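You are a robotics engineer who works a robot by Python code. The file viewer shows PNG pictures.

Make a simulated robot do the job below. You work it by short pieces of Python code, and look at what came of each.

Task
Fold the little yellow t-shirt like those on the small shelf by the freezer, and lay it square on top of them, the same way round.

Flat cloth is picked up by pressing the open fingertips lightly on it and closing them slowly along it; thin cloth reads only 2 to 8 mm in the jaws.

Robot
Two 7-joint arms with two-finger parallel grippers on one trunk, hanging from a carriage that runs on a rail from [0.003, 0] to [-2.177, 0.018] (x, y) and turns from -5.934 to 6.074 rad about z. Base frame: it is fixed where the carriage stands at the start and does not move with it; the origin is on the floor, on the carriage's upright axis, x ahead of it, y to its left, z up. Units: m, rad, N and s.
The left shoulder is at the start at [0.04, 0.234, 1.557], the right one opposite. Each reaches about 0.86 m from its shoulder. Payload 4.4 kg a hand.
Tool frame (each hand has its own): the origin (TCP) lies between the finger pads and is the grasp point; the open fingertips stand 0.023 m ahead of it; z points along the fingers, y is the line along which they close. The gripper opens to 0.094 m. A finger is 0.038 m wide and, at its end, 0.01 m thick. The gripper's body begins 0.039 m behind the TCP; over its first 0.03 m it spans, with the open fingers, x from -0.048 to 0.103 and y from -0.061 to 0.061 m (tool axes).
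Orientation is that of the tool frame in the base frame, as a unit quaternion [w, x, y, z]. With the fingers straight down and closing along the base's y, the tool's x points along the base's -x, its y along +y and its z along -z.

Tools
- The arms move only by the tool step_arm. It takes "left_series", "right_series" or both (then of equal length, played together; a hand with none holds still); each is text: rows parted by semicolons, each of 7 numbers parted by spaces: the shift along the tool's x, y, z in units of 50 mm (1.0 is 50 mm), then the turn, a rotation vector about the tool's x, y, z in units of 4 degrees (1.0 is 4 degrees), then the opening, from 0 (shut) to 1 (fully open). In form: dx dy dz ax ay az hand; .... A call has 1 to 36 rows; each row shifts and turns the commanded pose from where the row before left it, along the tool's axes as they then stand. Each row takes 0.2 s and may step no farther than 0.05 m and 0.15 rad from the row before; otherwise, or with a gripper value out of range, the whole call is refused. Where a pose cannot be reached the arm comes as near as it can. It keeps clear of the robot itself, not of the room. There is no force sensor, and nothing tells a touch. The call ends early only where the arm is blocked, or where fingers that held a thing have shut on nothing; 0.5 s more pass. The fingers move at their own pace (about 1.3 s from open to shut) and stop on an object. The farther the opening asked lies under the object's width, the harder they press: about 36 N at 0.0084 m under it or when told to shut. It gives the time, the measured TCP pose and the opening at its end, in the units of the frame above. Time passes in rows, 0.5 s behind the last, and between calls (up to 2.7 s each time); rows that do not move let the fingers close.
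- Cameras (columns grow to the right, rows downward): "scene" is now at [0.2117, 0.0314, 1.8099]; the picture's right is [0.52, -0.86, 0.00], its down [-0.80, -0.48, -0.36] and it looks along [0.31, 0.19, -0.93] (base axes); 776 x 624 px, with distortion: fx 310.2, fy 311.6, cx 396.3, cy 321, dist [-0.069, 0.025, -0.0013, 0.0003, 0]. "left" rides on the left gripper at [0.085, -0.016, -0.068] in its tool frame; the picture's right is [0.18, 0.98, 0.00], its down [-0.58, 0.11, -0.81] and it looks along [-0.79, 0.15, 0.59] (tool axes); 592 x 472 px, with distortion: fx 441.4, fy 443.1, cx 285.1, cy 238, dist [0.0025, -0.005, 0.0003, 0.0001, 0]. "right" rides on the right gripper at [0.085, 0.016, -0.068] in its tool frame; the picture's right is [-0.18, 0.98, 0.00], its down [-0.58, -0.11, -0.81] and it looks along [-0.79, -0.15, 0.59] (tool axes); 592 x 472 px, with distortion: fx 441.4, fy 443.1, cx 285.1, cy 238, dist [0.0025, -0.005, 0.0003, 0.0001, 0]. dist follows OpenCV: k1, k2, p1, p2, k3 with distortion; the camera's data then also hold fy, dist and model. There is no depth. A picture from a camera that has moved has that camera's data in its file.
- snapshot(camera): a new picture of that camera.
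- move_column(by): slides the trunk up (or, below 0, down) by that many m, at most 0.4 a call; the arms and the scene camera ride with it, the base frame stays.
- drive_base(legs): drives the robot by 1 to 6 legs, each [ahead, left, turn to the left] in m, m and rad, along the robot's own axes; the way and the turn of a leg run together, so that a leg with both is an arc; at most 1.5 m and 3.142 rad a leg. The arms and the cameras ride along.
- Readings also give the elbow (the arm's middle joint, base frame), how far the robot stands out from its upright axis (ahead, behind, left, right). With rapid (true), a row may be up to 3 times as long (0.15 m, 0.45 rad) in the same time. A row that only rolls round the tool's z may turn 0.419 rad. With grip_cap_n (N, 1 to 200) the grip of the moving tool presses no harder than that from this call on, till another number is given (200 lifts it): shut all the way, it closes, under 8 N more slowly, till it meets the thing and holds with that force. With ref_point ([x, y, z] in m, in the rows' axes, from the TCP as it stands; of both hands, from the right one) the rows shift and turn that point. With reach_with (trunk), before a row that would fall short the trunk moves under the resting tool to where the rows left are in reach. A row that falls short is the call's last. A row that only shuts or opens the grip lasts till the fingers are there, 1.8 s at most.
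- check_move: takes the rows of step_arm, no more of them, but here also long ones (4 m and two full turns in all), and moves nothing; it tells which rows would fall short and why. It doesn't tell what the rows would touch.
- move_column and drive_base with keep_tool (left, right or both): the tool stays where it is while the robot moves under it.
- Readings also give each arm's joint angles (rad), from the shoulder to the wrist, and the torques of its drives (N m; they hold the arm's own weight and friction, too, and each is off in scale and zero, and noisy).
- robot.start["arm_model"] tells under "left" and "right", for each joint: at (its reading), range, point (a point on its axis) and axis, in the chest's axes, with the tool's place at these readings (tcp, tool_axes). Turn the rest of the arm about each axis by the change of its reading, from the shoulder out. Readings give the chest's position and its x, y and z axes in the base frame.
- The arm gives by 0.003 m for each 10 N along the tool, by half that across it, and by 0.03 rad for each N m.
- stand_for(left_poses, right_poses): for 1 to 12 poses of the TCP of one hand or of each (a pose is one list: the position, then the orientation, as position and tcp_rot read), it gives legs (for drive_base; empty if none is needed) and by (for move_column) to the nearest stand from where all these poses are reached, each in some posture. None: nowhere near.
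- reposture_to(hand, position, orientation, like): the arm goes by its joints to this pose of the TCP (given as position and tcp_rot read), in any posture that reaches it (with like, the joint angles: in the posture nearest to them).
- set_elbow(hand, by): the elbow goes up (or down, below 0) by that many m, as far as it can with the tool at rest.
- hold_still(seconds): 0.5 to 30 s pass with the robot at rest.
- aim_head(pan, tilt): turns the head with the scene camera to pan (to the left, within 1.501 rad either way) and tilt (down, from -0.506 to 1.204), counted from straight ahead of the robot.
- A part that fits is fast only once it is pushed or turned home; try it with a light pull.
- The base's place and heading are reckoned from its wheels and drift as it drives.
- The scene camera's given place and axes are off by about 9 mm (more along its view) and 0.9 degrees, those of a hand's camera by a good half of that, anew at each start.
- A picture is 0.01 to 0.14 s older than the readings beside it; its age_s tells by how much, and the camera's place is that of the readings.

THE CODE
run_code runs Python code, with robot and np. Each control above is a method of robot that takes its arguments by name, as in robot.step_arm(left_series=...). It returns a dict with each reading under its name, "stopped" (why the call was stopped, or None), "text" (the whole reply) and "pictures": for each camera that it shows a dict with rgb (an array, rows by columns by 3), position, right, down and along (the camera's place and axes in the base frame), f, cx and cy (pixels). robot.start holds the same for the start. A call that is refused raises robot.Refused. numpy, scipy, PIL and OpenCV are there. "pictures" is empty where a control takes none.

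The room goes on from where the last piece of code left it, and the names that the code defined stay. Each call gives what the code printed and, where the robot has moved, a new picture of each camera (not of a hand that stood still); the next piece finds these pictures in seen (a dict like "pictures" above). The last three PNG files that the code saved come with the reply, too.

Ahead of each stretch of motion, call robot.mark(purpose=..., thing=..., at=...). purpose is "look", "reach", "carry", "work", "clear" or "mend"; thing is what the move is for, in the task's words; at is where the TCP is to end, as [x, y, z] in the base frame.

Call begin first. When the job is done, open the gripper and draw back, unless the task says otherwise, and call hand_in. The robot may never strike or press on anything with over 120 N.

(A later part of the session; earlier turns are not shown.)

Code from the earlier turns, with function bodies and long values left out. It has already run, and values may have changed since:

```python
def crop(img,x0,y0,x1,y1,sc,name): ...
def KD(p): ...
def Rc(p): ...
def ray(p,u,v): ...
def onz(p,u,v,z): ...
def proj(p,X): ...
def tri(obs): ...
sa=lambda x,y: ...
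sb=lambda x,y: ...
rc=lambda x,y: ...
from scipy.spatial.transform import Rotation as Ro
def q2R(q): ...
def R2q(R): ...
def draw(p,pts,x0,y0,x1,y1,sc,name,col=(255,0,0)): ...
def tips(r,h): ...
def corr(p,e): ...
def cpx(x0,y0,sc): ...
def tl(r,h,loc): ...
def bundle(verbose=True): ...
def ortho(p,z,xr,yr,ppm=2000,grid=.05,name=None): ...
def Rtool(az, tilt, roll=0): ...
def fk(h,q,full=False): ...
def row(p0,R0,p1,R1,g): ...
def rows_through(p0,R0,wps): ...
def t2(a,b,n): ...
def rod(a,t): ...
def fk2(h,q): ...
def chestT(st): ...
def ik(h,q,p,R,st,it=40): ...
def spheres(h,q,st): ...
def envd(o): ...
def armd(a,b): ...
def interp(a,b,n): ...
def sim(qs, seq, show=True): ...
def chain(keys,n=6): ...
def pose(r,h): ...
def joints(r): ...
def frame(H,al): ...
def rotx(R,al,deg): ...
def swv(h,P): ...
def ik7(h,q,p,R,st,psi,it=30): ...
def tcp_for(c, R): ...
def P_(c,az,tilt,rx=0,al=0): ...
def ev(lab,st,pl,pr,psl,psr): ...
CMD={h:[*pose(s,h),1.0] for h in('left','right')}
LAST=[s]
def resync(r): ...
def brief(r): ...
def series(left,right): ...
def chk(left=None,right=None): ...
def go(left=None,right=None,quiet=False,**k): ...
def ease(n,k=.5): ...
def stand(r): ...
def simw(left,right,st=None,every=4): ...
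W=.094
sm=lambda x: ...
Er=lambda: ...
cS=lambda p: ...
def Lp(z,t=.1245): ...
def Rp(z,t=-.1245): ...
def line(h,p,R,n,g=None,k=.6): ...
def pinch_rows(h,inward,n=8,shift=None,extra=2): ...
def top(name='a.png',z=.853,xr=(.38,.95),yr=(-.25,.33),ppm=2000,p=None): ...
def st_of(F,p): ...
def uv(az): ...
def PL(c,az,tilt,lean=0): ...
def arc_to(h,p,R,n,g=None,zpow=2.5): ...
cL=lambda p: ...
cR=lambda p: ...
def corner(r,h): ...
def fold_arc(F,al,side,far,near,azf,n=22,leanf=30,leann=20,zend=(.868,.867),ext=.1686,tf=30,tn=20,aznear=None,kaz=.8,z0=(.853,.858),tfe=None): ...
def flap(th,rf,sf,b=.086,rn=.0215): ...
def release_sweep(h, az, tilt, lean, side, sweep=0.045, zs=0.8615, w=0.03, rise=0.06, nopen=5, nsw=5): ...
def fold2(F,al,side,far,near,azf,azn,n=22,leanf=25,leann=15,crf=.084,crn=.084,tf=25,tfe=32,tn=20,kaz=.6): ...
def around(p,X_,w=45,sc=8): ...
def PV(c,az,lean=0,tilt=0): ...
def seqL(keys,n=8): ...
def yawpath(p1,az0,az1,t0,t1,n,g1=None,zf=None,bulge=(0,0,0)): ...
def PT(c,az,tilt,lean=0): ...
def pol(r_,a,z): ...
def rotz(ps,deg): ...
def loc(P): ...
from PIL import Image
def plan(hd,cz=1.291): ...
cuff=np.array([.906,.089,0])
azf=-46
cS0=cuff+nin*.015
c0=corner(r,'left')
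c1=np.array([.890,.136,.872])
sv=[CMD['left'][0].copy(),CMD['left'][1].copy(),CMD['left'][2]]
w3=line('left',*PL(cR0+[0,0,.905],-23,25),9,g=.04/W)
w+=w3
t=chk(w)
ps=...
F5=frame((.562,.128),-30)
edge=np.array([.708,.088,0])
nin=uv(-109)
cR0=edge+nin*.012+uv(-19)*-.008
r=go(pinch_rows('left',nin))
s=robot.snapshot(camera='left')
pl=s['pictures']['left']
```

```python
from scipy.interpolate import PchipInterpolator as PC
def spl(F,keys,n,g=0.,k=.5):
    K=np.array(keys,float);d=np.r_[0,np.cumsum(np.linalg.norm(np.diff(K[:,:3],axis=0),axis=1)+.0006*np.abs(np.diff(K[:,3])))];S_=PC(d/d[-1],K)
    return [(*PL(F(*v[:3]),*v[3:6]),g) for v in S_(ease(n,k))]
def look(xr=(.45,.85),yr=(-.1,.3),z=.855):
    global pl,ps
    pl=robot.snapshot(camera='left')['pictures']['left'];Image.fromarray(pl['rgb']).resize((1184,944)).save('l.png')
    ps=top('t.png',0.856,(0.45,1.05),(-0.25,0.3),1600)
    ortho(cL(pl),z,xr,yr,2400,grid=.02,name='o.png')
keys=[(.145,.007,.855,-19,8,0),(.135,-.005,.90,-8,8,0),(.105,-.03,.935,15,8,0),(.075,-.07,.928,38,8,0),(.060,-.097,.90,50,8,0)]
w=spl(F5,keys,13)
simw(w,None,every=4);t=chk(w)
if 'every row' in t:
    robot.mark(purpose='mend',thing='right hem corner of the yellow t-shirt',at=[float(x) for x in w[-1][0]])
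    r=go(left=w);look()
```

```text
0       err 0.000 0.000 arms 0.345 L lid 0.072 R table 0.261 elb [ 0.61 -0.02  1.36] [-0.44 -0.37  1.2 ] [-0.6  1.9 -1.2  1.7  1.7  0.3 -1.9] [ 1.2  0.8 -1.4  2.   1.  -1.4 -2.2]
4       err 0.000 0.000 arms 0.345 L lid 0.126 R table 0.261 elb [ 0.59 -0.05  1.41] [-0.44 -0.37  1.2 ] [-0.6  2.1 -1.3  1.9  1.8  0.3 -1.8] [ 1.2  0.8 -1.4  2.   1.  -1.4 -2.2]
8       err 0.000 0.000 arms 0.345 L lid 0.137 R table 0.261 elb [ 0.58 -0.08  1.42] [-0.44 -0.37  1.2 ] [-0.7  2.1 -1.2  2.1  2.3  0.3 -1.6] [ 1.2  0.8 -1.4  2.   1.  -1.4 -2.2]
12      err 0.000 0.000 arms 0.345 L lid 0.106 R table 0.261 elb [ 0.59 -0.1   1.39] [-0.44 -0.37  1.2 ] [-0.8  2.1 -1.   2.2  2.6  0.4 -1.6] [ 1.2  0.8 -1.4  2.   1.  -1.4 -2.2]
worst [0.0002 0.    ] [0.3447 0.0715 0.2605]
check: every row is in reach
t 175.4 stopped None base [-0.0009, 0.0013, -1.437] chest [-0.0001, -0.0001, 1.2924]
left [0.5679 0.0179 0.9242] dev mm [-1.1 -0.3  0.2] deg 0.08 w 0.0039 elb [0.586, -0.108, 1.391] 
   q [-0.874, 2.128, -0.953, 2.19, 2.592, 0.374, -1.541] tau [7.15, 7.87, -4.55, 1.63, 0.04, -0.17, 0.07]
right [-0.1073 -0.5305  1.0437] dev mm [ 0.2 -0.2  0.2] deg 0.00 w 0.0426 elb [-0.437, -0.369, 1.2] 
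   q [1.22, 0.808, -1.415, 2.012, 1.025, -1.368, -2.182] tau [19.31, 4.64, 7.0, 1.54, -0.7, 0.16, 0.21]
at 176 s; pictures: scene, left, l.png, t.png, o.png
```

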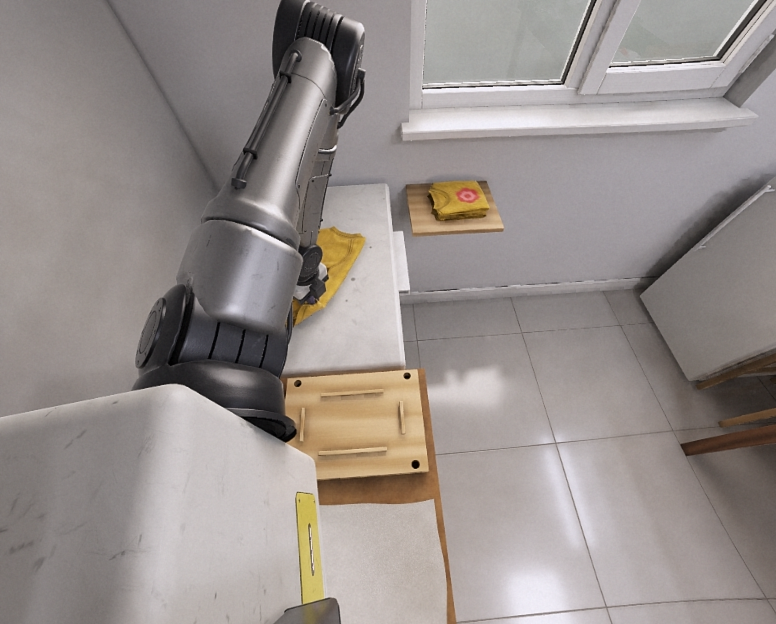

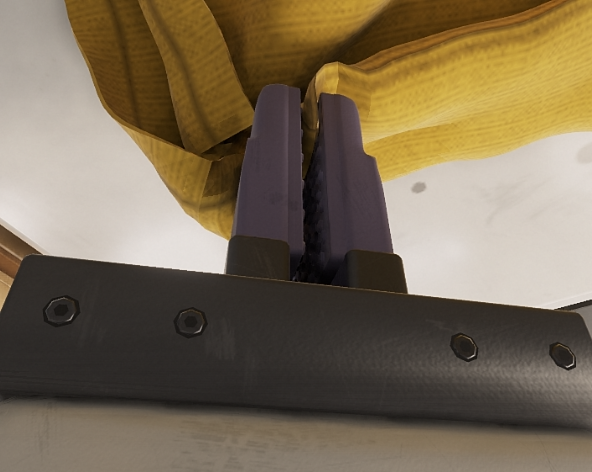

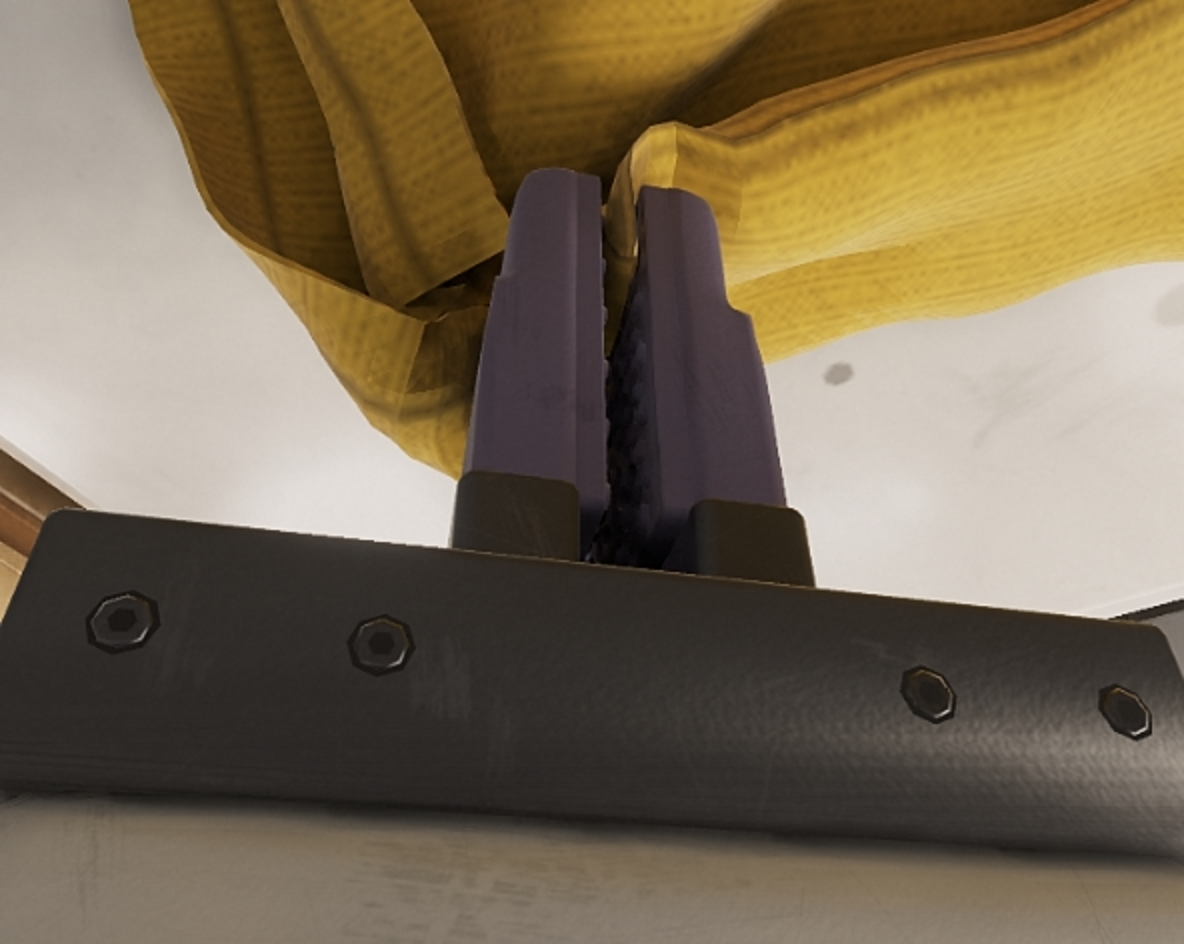

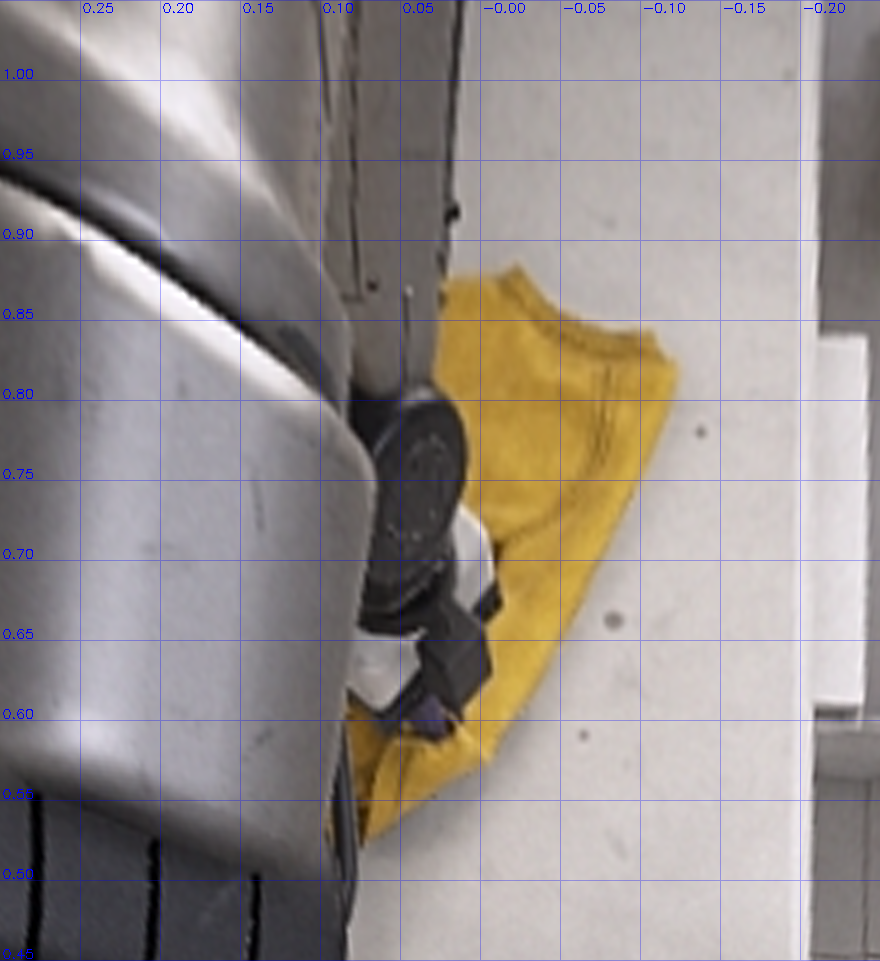

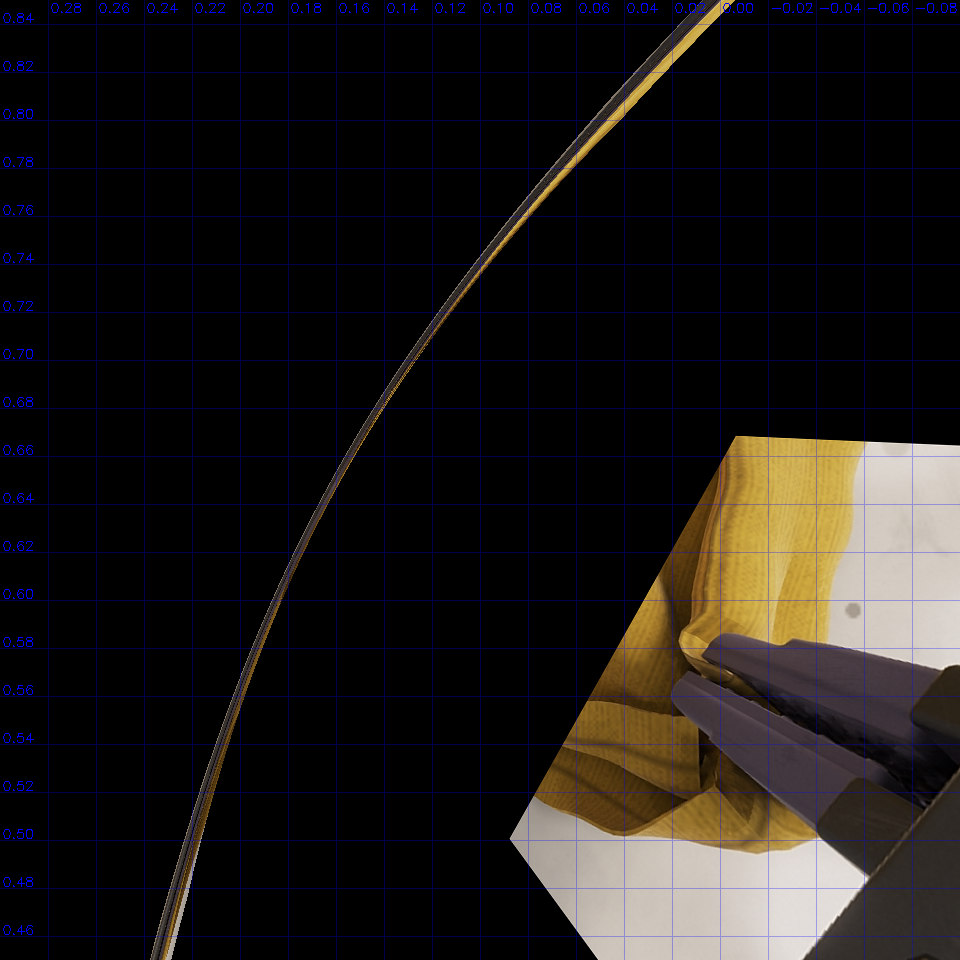

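```python
crop(ps['rgb'],280,270,340,330,15,'c.png')
im=pl['rgb'][0:260,40:400].astype(float);im=np.clip((im/255)**.7*255,0,255).astype(np.uint8)
Image.fromarray(im).resize((1440,1040),Image.LANCZOS).save('l.png')
print(proj(cS(ps),[tl(r,'left',[x_,0,.023]) for x_ in(-.019,.019)]))
print(cS(ps)['position'],cL(pl)['position'])
```

```text
[[315.8809 303.502 ]
 [304.6583 295.417 ]]
[ 0.1027 -0.1683  1.5466] [0.603  0.0868 1.0102]
at 176 s; pictures: c.png, l.png
```

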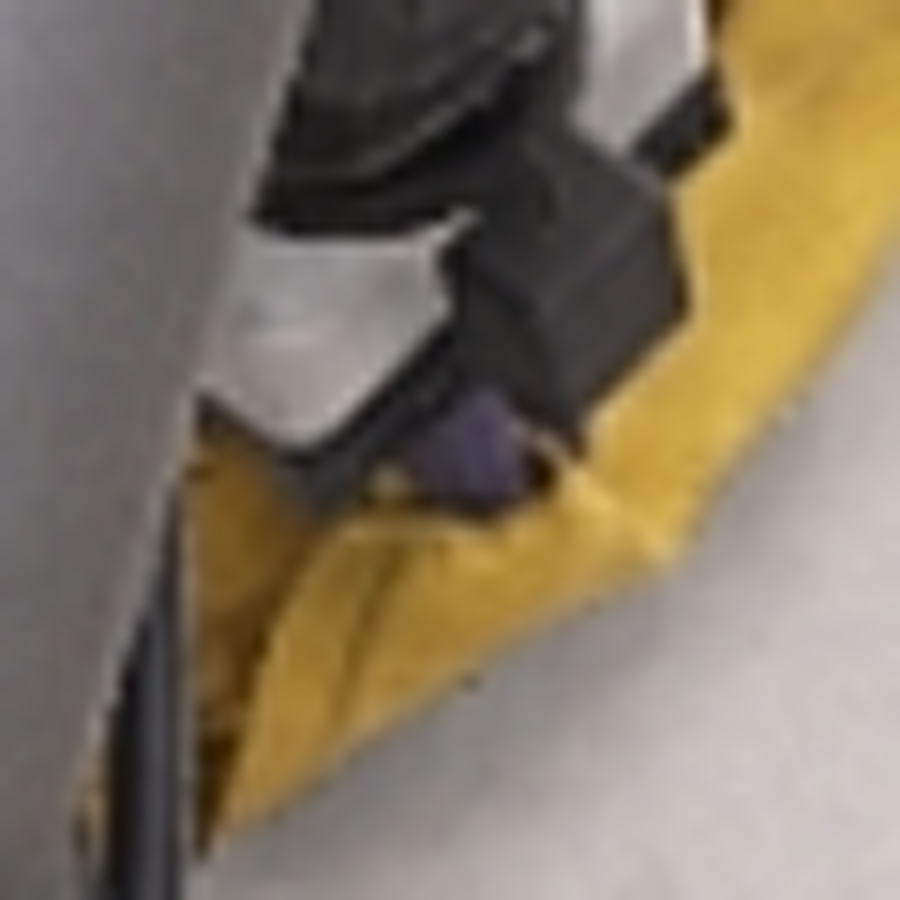

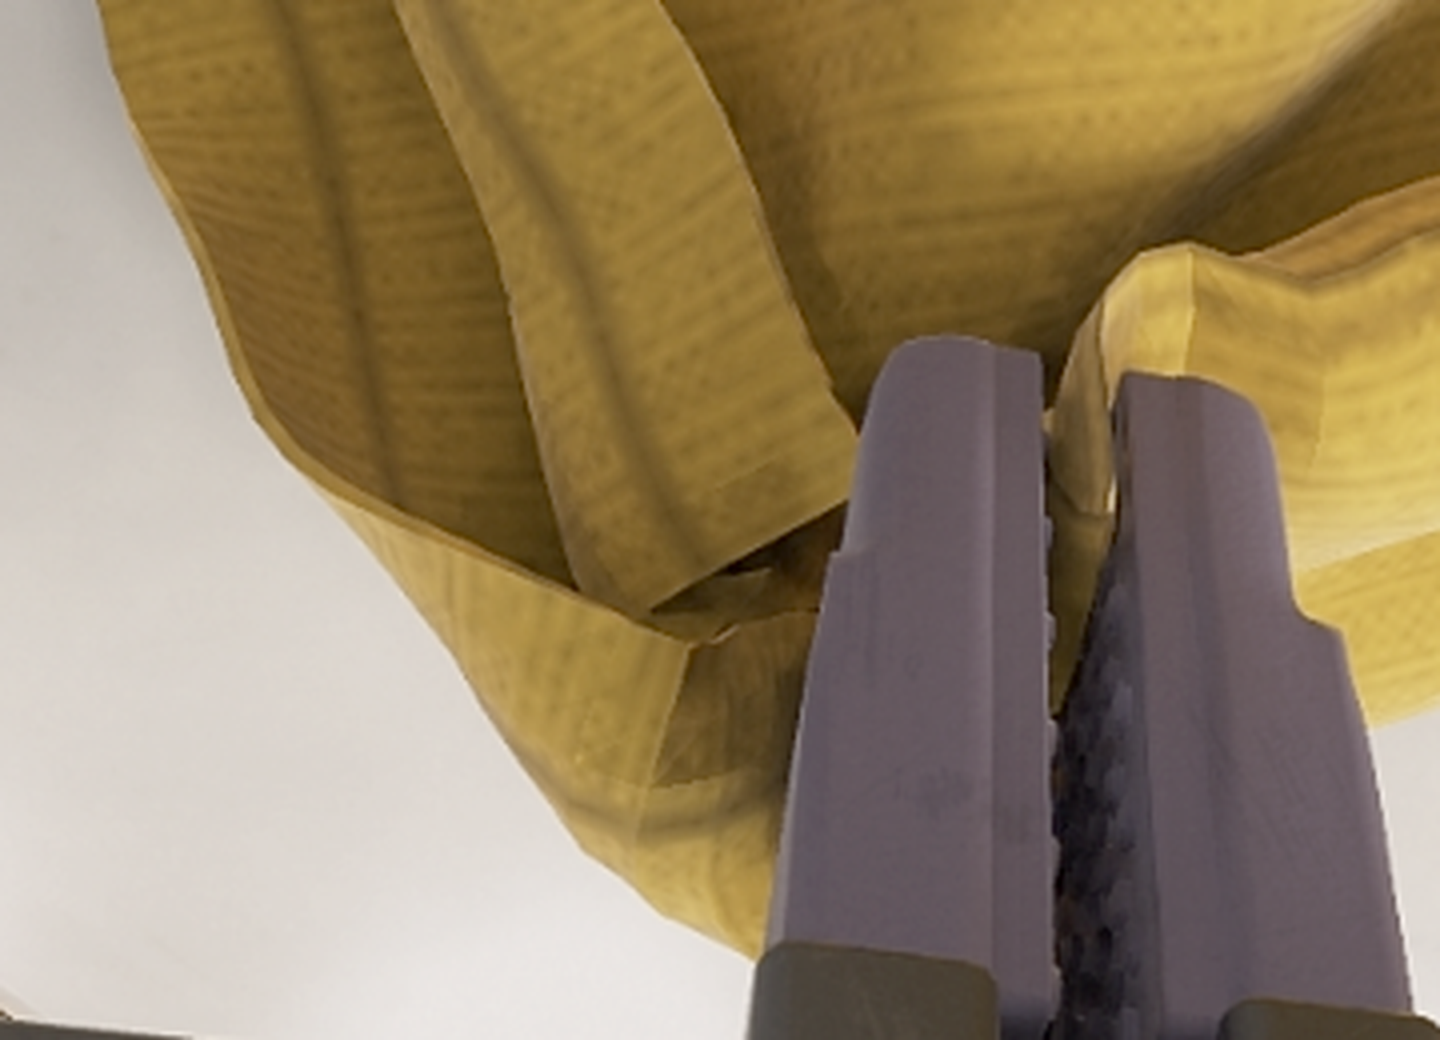

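```python
F6=frame((.512,.110),-26)
c0=F5(.060,-.097,.90);s0,t0=st_of(F6,c0);print(s0,t0)
keys=[(s0,t0,.90,50,8,0),(.086,-.052,.902,57,8,20),(.082,-.040,.890,62,8,36),(.082,-.034,.873,64,8,38)]
w=spl(F6,keys,8)
simw(w,None,every=2);t=chk(w)
if 'every row' in t:
    robot.mark(purpose='mend',thing='right hem corner of the yellow t-shirt',at=[float(x) for x in w[-1][0]])
    r=go(left=w);look();crop(ps['rgb'],270,260,340,330,13,'c.png')
```

```text
0.09013648673516433 -0.06285225112701157
0       err 0.000 0.000 arms 0.345 L lid 0.103 R table 0.261 elb [ 0.59 -0.1   1.4 ] [-0.44 -0.37  1.2 ] [-0.8  2.1 -1.   2.1  2.6  0.2 -1.5] [ 1.2  0.8 -1.4  2.   1.  -1.4 -2.2]
2       err 0.000 0.000 arms 0.345 L lid 0.088 R table 0.261 elb [ 0.59 -0.06  1.4 ] [-0.44 -0.37  1.2 ] [-0.7  2.  -1.   2.   2.5 -0.3 -1.5] [ 1.2  0.8 -1.4  2.   1.  -1.4 -2.2]
4       err 0.000 0.000 arms 0.345 L lid 0.060 R table 0.261 elb [ 0.61 -0.04  1.36] [-0.44 -0.37  1.2 ] [-0.7  1.9 -0.9  1.8  2.6 -0.7 -1.5] [ 1.2  0.8 -1.4  2.   1.  -1.4 -2.2]
6       err 0.000 0.000 arms 0.345 L lid 0.045 R table 0.261 elb [ 0.61 -0.03  1.35] [-0.44 -0.37  1.2 ] [-0.7  1.9 -0.9  1.7  2.6 -0.7 -1.5] [ 1.2  0.8 -1.4  2.   1.  -1.4 -2.2]
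7       err 0.000 0.000 arms 0.345 L lid 0.040 R table 0.261 elb [ 0.61 -0.02  1.34] [-0.44 -0.37  1.2 ] [-0.7  1.8 -0.9  1.7  2.6 -0.7 -1.5] [ 1.2  0.8 -1.4  2.   1.  -1.4 -2.2]
worst [0.0002 0.    ] [0.3447 0.0403 0.2605]
check: every row is in reach
Traceback (most recent call last):
  File "code87", line 8, in <module>
    r=go(left=w);look();crop(ps['rgb'],270,260,340,330,13,'c.png')
  File "code12", line 18, in go
    r=robot.step_arm(**series(left,right),**k)
Refused: row 2 steps farther than a row can; nothing moved
at 176 s; pictures: scene
```

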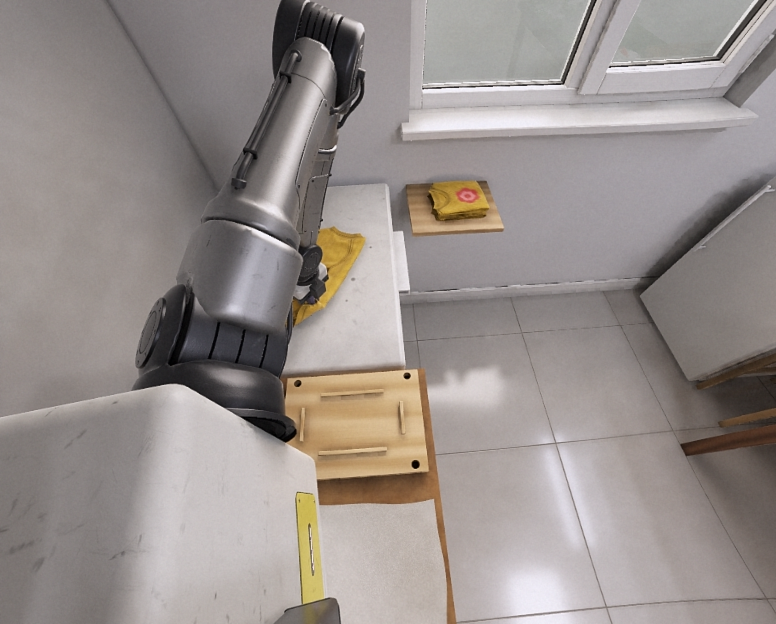

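```python
def spl(F,keys,n,g=0.,k=.5):
    K=np.array(keys,float);D=np.diff(K,axis=0);d=np.r_[0,np.cumsum(np.hypot(np.linalg.norm(D[:,:3],axis=1),.002*np.linalg.norm(D[:,3:6],axis=1)))];S_=PC(d/d[-1],K)
    return [(*PL(F(*v[:3]),*v[3:6]),g) for v in S_(ease(n,k))]
def steps(w,h='left'):
    a=[CMD[h]]+list(w)
    return round(max(np.linalg.norm(x[0]-y[0]) for x,y in zip(a,a[1:])),4),round(max(Ro.from_matrix(x[1].T@y[1]).magnitude() for x,y in zip(a,a[1:])),3)
w=spl(F6,keys,9);print(steps(w))
robot.mark(purpose='mend',thing='right hem corner of the yellow t-shirt',at=[float(x) for x in w[-1][0]])
r=go(left=w);look();crop(ps['rgb'],270,260,340,330,13,'c.png')
```

```text
(np.float64(0.0094), 0.127)
t 177.8 stopped None base [-0.0009, 0.0013, -1.437] chest [0.0, -0.0001, 1.2909]
left [0.5862 0.0415 0.8928] dev mm [-0.3 -0.5  0.9] deg 0.35 w 0.0039 elb [0.61, -0.011, 1.341] 
   q [-0.574, 1.831, -0.949, 1.712, 2.506, -0.756, -1.433] tau [3.09, 12.81, -0.71, -0.6, -0.06, -0.7, 0.02]
right [-0.1073 -0.5304  1.0436] dev mm [ 0.2 -0.1  0.1] deg 0.00 w 0.0426 elb [-0.438, -0.369, 1.199] 
   q [1.222, 0.808, -1.415, 2.012, 1.028, -1.37, -2.182] tau [19.39, 3.81, 6.94, 2.02, -0.78, 0.11, 0.21]
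at 178 s; pictures: scene, left, t.png, o.png, c.png
```

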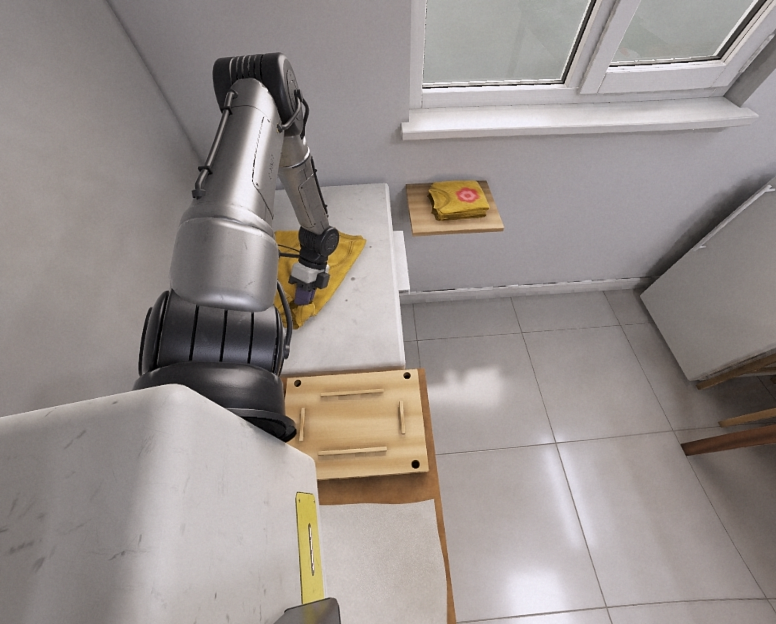

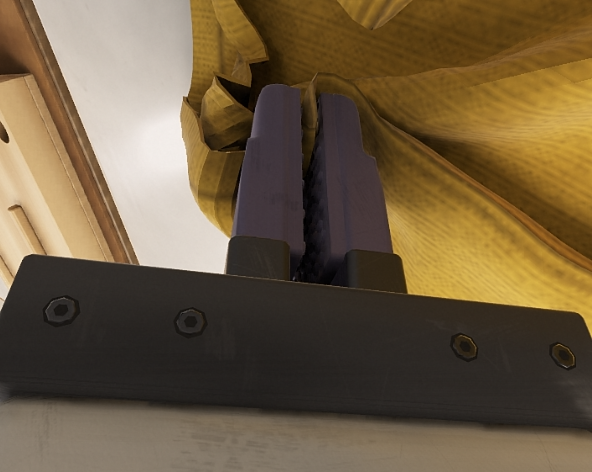

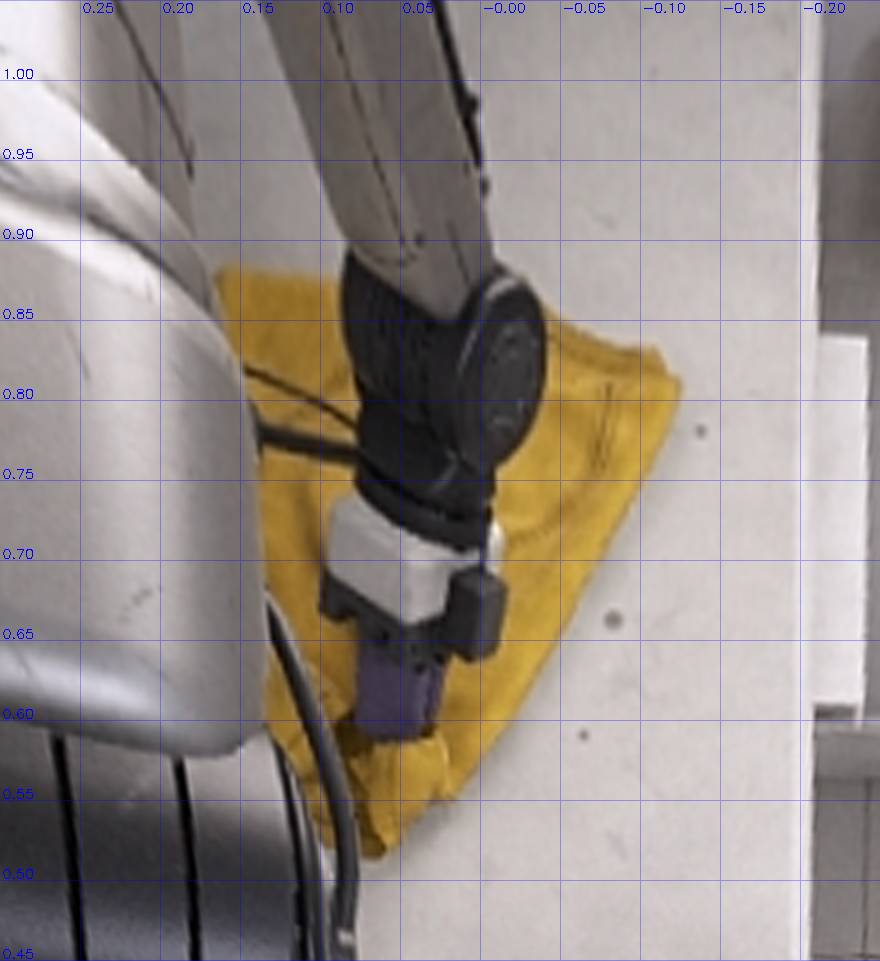

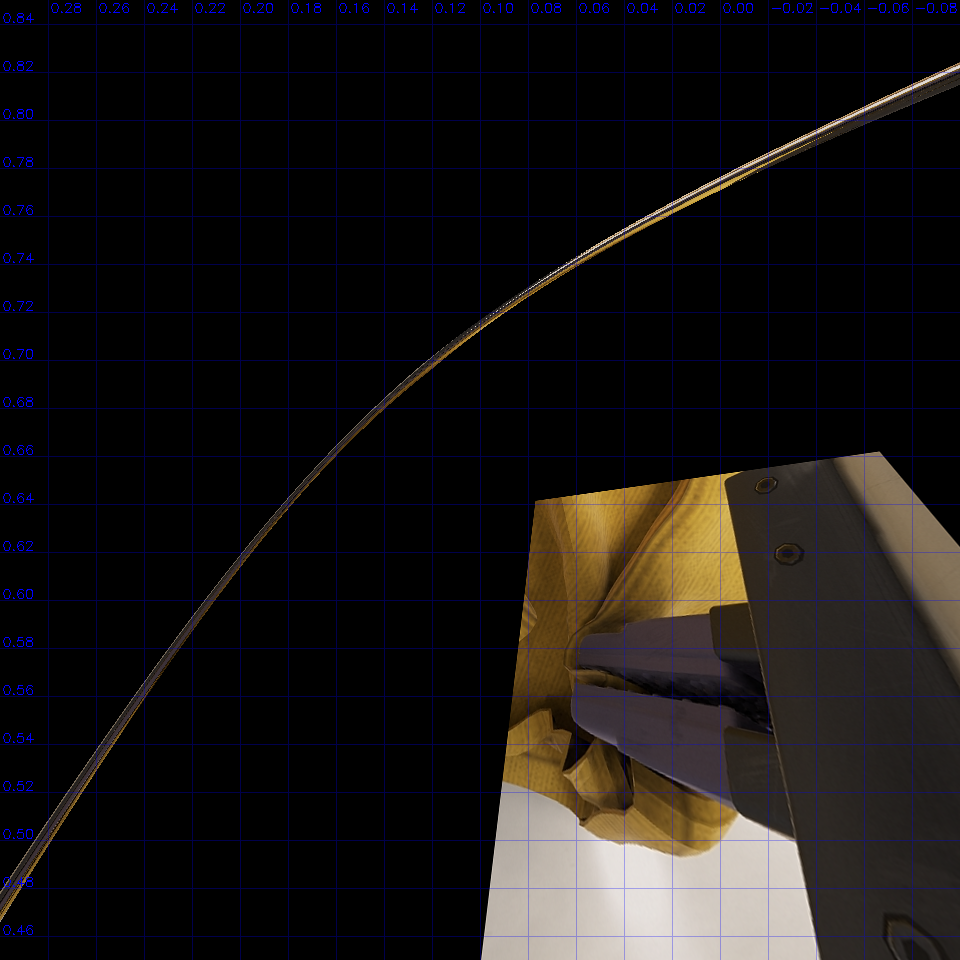

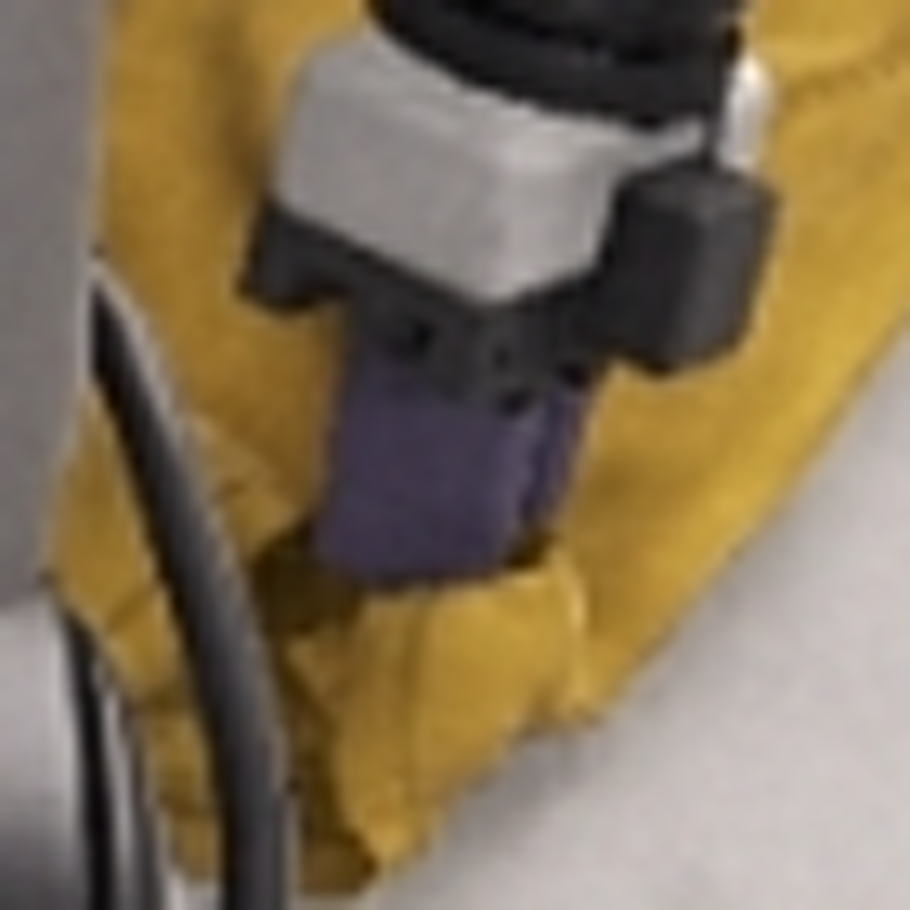

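```python
sv=[CMD['left'][0].copy(),CMD['left'][1].copy(),CMD['left'][2]]
w=release_sweep('left',64,8,38,-1,sweep=.04,zs=.863,nopen=6,nsw=4)
CMD['left']=list(w[-1])
w+=arc_to('left',*PL([.59,.125,.955],45,22),6,g=.06/W,zpow=1.5)
CMD['left']=sv
print(steps(w));simw(w,None,every=4);t=chk(w)
if 'every row' in t:
    robot.mark(purpose='mend',thing='left hem corner of the yellow t-shirt',at=[float(x) for x in w[-1][0]])
    r=go(left=w);look((.42,.72),(-.08,.28))
```

```text
(np.float64(0.025), 0.111)
0       err 0.000 0.000 arms 0.345 L lid 0.048 R table 0.260 elb [ 0.61 -0.02  1.35] [-0.44 -0.37  1.2 ] [-0.6  1.9 -1.   1.8  2.5 -0.6 -1.4] [ 1.2  0.8 -1.4  2.   1.  -1.4 -2.2]
4       err 0.000 0.000 arms 0.345 L lid 0.068 R table 0.260 elb [ 0.6  -0.08  1.36] [-0.44 -0.37  1.2 ] [-0.9  2.  -0.9  2.1  2.5  0.2 -1.2] [ 1.2  0.8 -1.4  2.   1.  -1.4 -2.2]
8       err 0.000 0.000 arms 0.345 L lid 0.069 R table 0.260 elb [ 0.6  -0.09  1.33] [-0.44 -0.37  1.2 ] [-1.1  2.  -0.8  2.2  2.6  0.5 -1.3] [ 1.2  0.8 -1.4  2.   1.  -1.4 -2.2]
12      err 0.000 0.000 arms 0.345 L pegs 0.105 R table 0.260 elb [ 0.59 -0.11  1.38] [-0.44 -0.37  1.2 ] [-1.   2.1 -1.1  2.3  2.4  0.6 -1.2] [ 1.2  0.8 -1.4  2.   1.  -1.4 -2.2]
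16      err 0.000 0.000 arms 0.345 L pegs 0.157 R table 0.260 elb [ 0.58 -0.14  1.38] [-0.44 -0.37  1.2 ] [-1.1  2.2 -1.2  2.3  2.4  0.6 -1.4] [ 1.2  0.8 -1.4  2.   1.  -1.4 -2.2]
18      err 0.000 0.000 arms 0.345 L lid 0.162 R table 0.260 elb [ 0.58 -0.14  1.37] [-0.44 -0.37  1.2 ] [-1.1  2.2 -1.2  2.2  2.4  0.7 -1.4] [ 1.2  0.8 -1.4  2.   1.  -1.4 -2.2]
worst [0.0002 0.    ] [0.3447 0.0484 0.2597]
check: every row is in reach
t 183.4 stopped None base [-0.0009, 0.0013, -1.437] chest [-0.0001, 0.0, 1.2909]
left [0.5962 0.1312 0.9844] dev mm [-0.2 -0.2  1. ] deg 0.38 w 0.061 elb [0.584, -0.114, 1.39] 
   q [-0.941, 2.154, -1.253, 2.234, 2.487, 0.6, -1.587] tau [3.47, 8.15, -7.53, 1.33, 0.28, 0.1, -0.06]
right [-0.1073 -0.5303  1.0436] dev mm [0.2 0.  0.1] deg 0.00 w 0.0426 elb [-0.437, -0.369, 1.199] 
   q [1.222, 0.808, -1.415, 2.012, 1.028, -1.37, -2.182] tau [19.38, 4.23, 6.8, 1.59, -0.77, 0.15, 0.2]
at 183 s; pictures: scene, left, l.png, t.png, o.png
```

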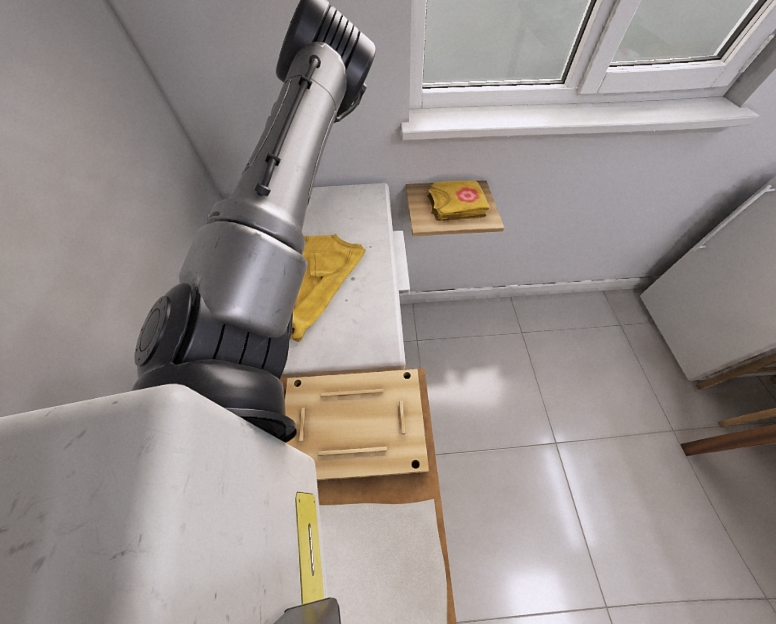

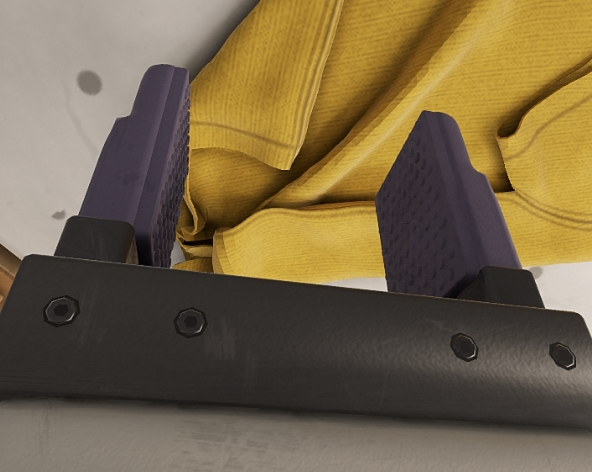

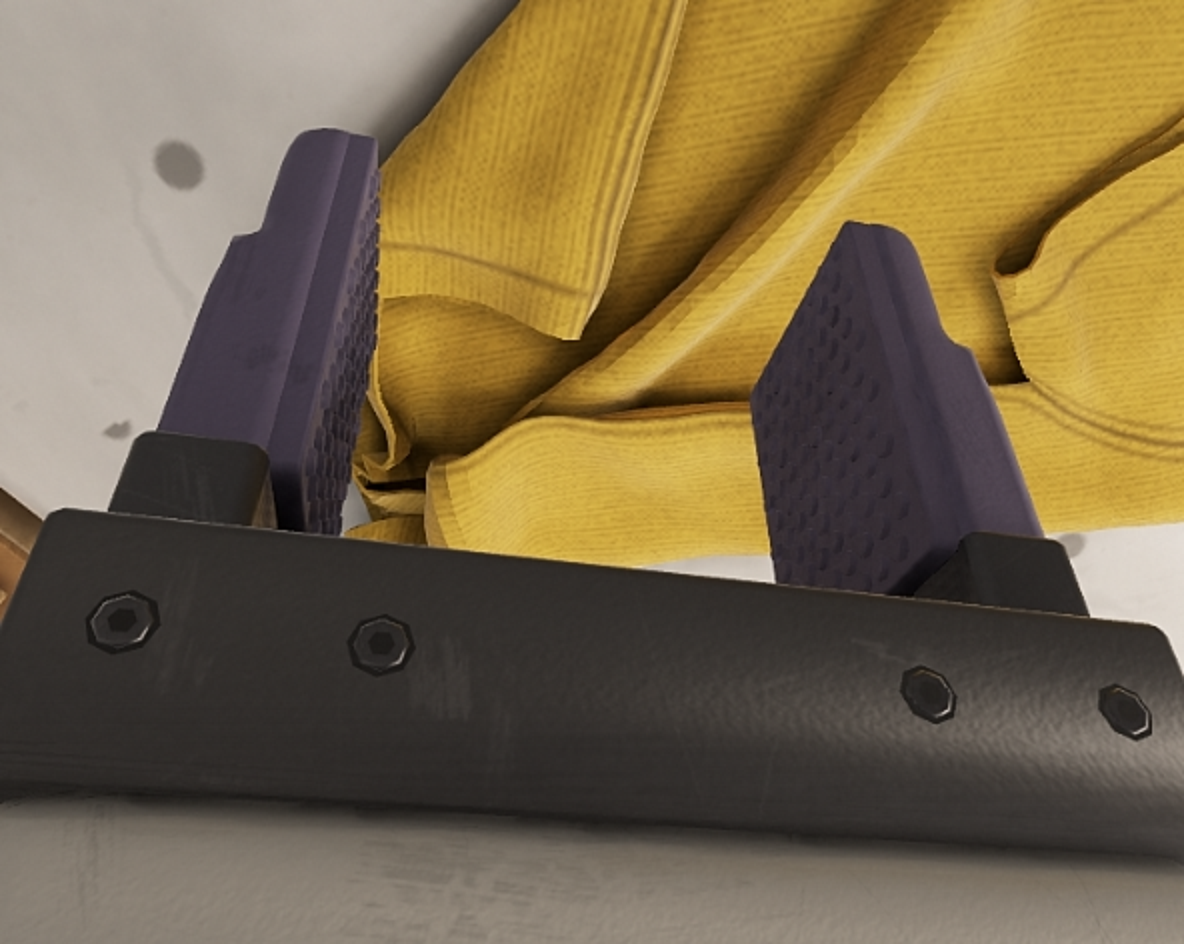

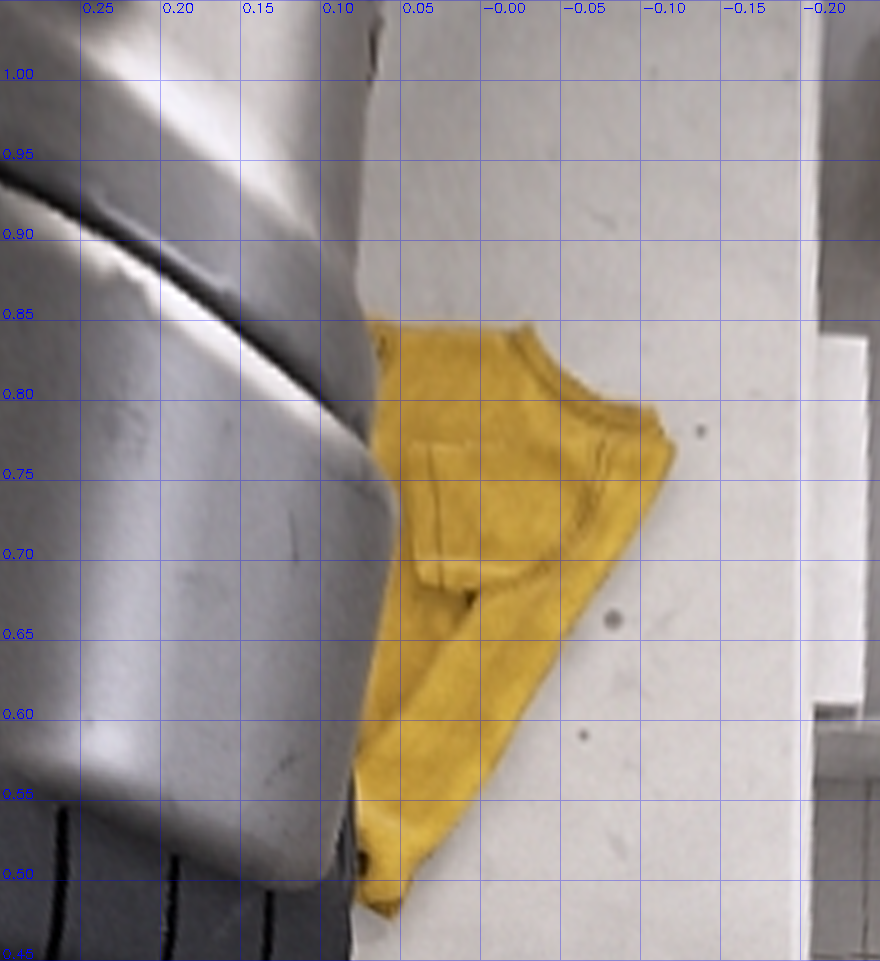

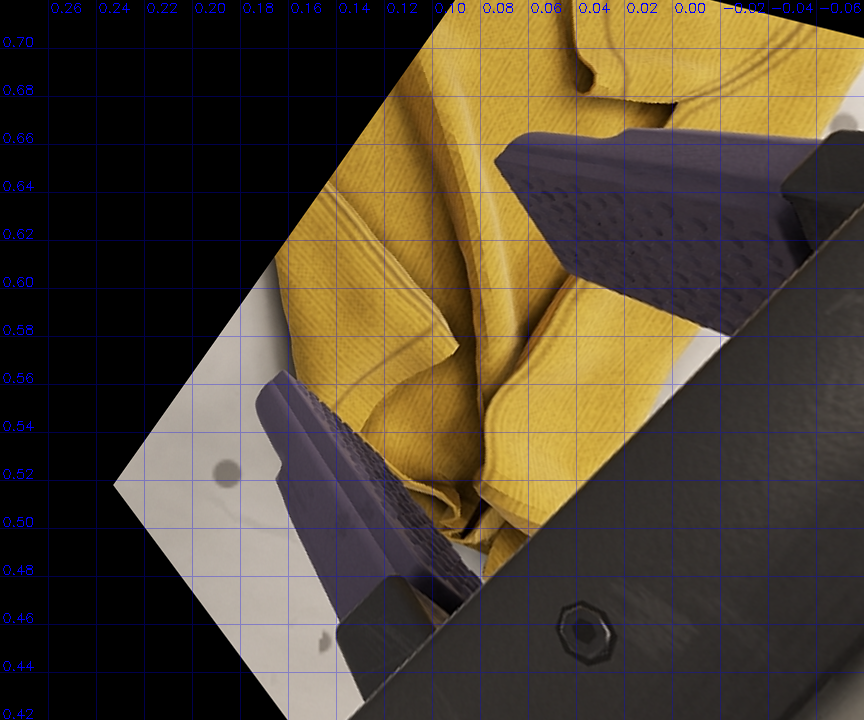

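```python
F7=frame((.486,.132),-31)
cuff=F7(.254,.205,0);azf=1.5;nin=uv(azf-90)
w=arc_to('left',*PL(cuff+nin*.02+[0,0,.885],azf,25),10,g=.044/W,zpow=1.8)
print(steps(w));simw(w,None,every=3);t=chk(w)
if 'every row' in t:
    robot.mark(purpose='mend',thing='left sleeve of the yellow t-shirt',at=[float(x) for x in w[-1][0]])
    r=go(left=w);look((.68,.90),(.04,.28))
```

```text
(np.float64(0.0326), 0.105)
0       err 0.000 0.000 arms 0.345 L lid 0.162 R table 0.260 elb [ 0.59 -0.11  1.39] [-0.44 -0.37  1.2 ] [-0.9  2.1 -1.3  2.2  2.5  0.6 -1.6] [ 1.2  0.8 -1.4  2.   1.  -1.4 -2.2]
3       err 0.000 0.000 arms 0.345 L lid 0.150 R table 0.260 elb [ 0.59 -0.09  1.38] [-0.44 -0.37  1.2 ] [-0.9  2.1 -1.3  2.   2.3  0.6 -1.6] [ 1.2  0.8 -1.4  2.   1.  -1.4 -2.2]
6       err 0.000 0.000 arms 0.345 L lid 0.118 R table 0.260 elb [ 0.61 -0.05  1.34] [-0.44 -0.37  1.2 ] [-0.9  1.9 -1.2  1.6  2.1  0.6 -1.7] [ 1.2  0.8 -1.4  2.   1.  -1.4 -2.2]
9       err 0.000 0.000 arms 0.345 L lid 0.091 R table 0.260 elb [ 0.61 -0.01  1.31] [-0.44 -0.37  1.2 ] [-0.9  1.8 -1.2  1.4  1.8  0.5 -1.6] [ 1.2  0.8 -1.4  2.   1.  -1.4 -2.2]
worst [0.0002 0.    ] [0.3447 0.0913 0.2597]
check: every row is in reach
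t 186.0 stopped None base [-0.0009, 0.0013, -1.437] chest [-0.0001, -0.0, 1.2922]
left [0.817  0.1569 0.9142] dev mm [-0.3 -0.2  0.3] deg 0.31 w 0.0431 elb [0.612, 0.005, 1.317] 
   q [-0.799, 1.772, -1.271, 1.358, 1.792, 0.485, -1.632] tau [-1.39, 12.93, -6.4, -3.92, 0.25, 0.08, -0.06]
right [-0.1074 -0.5304  1.0436] dev mm [ 0.1 -0.1  0.1] deg 0.00 w 0.0426 elb [-0.437, -0.369, 1.2] 
   q [1.22, 0.808, -1.415, 2.012, 1.025, -1.368, -2.182] tau [19.75, 3.81, 6.98, 1.61, -0.72, 0.05, 0.25]
at 186 s; pictures: scene, left, l.png, t.png, o.png
```

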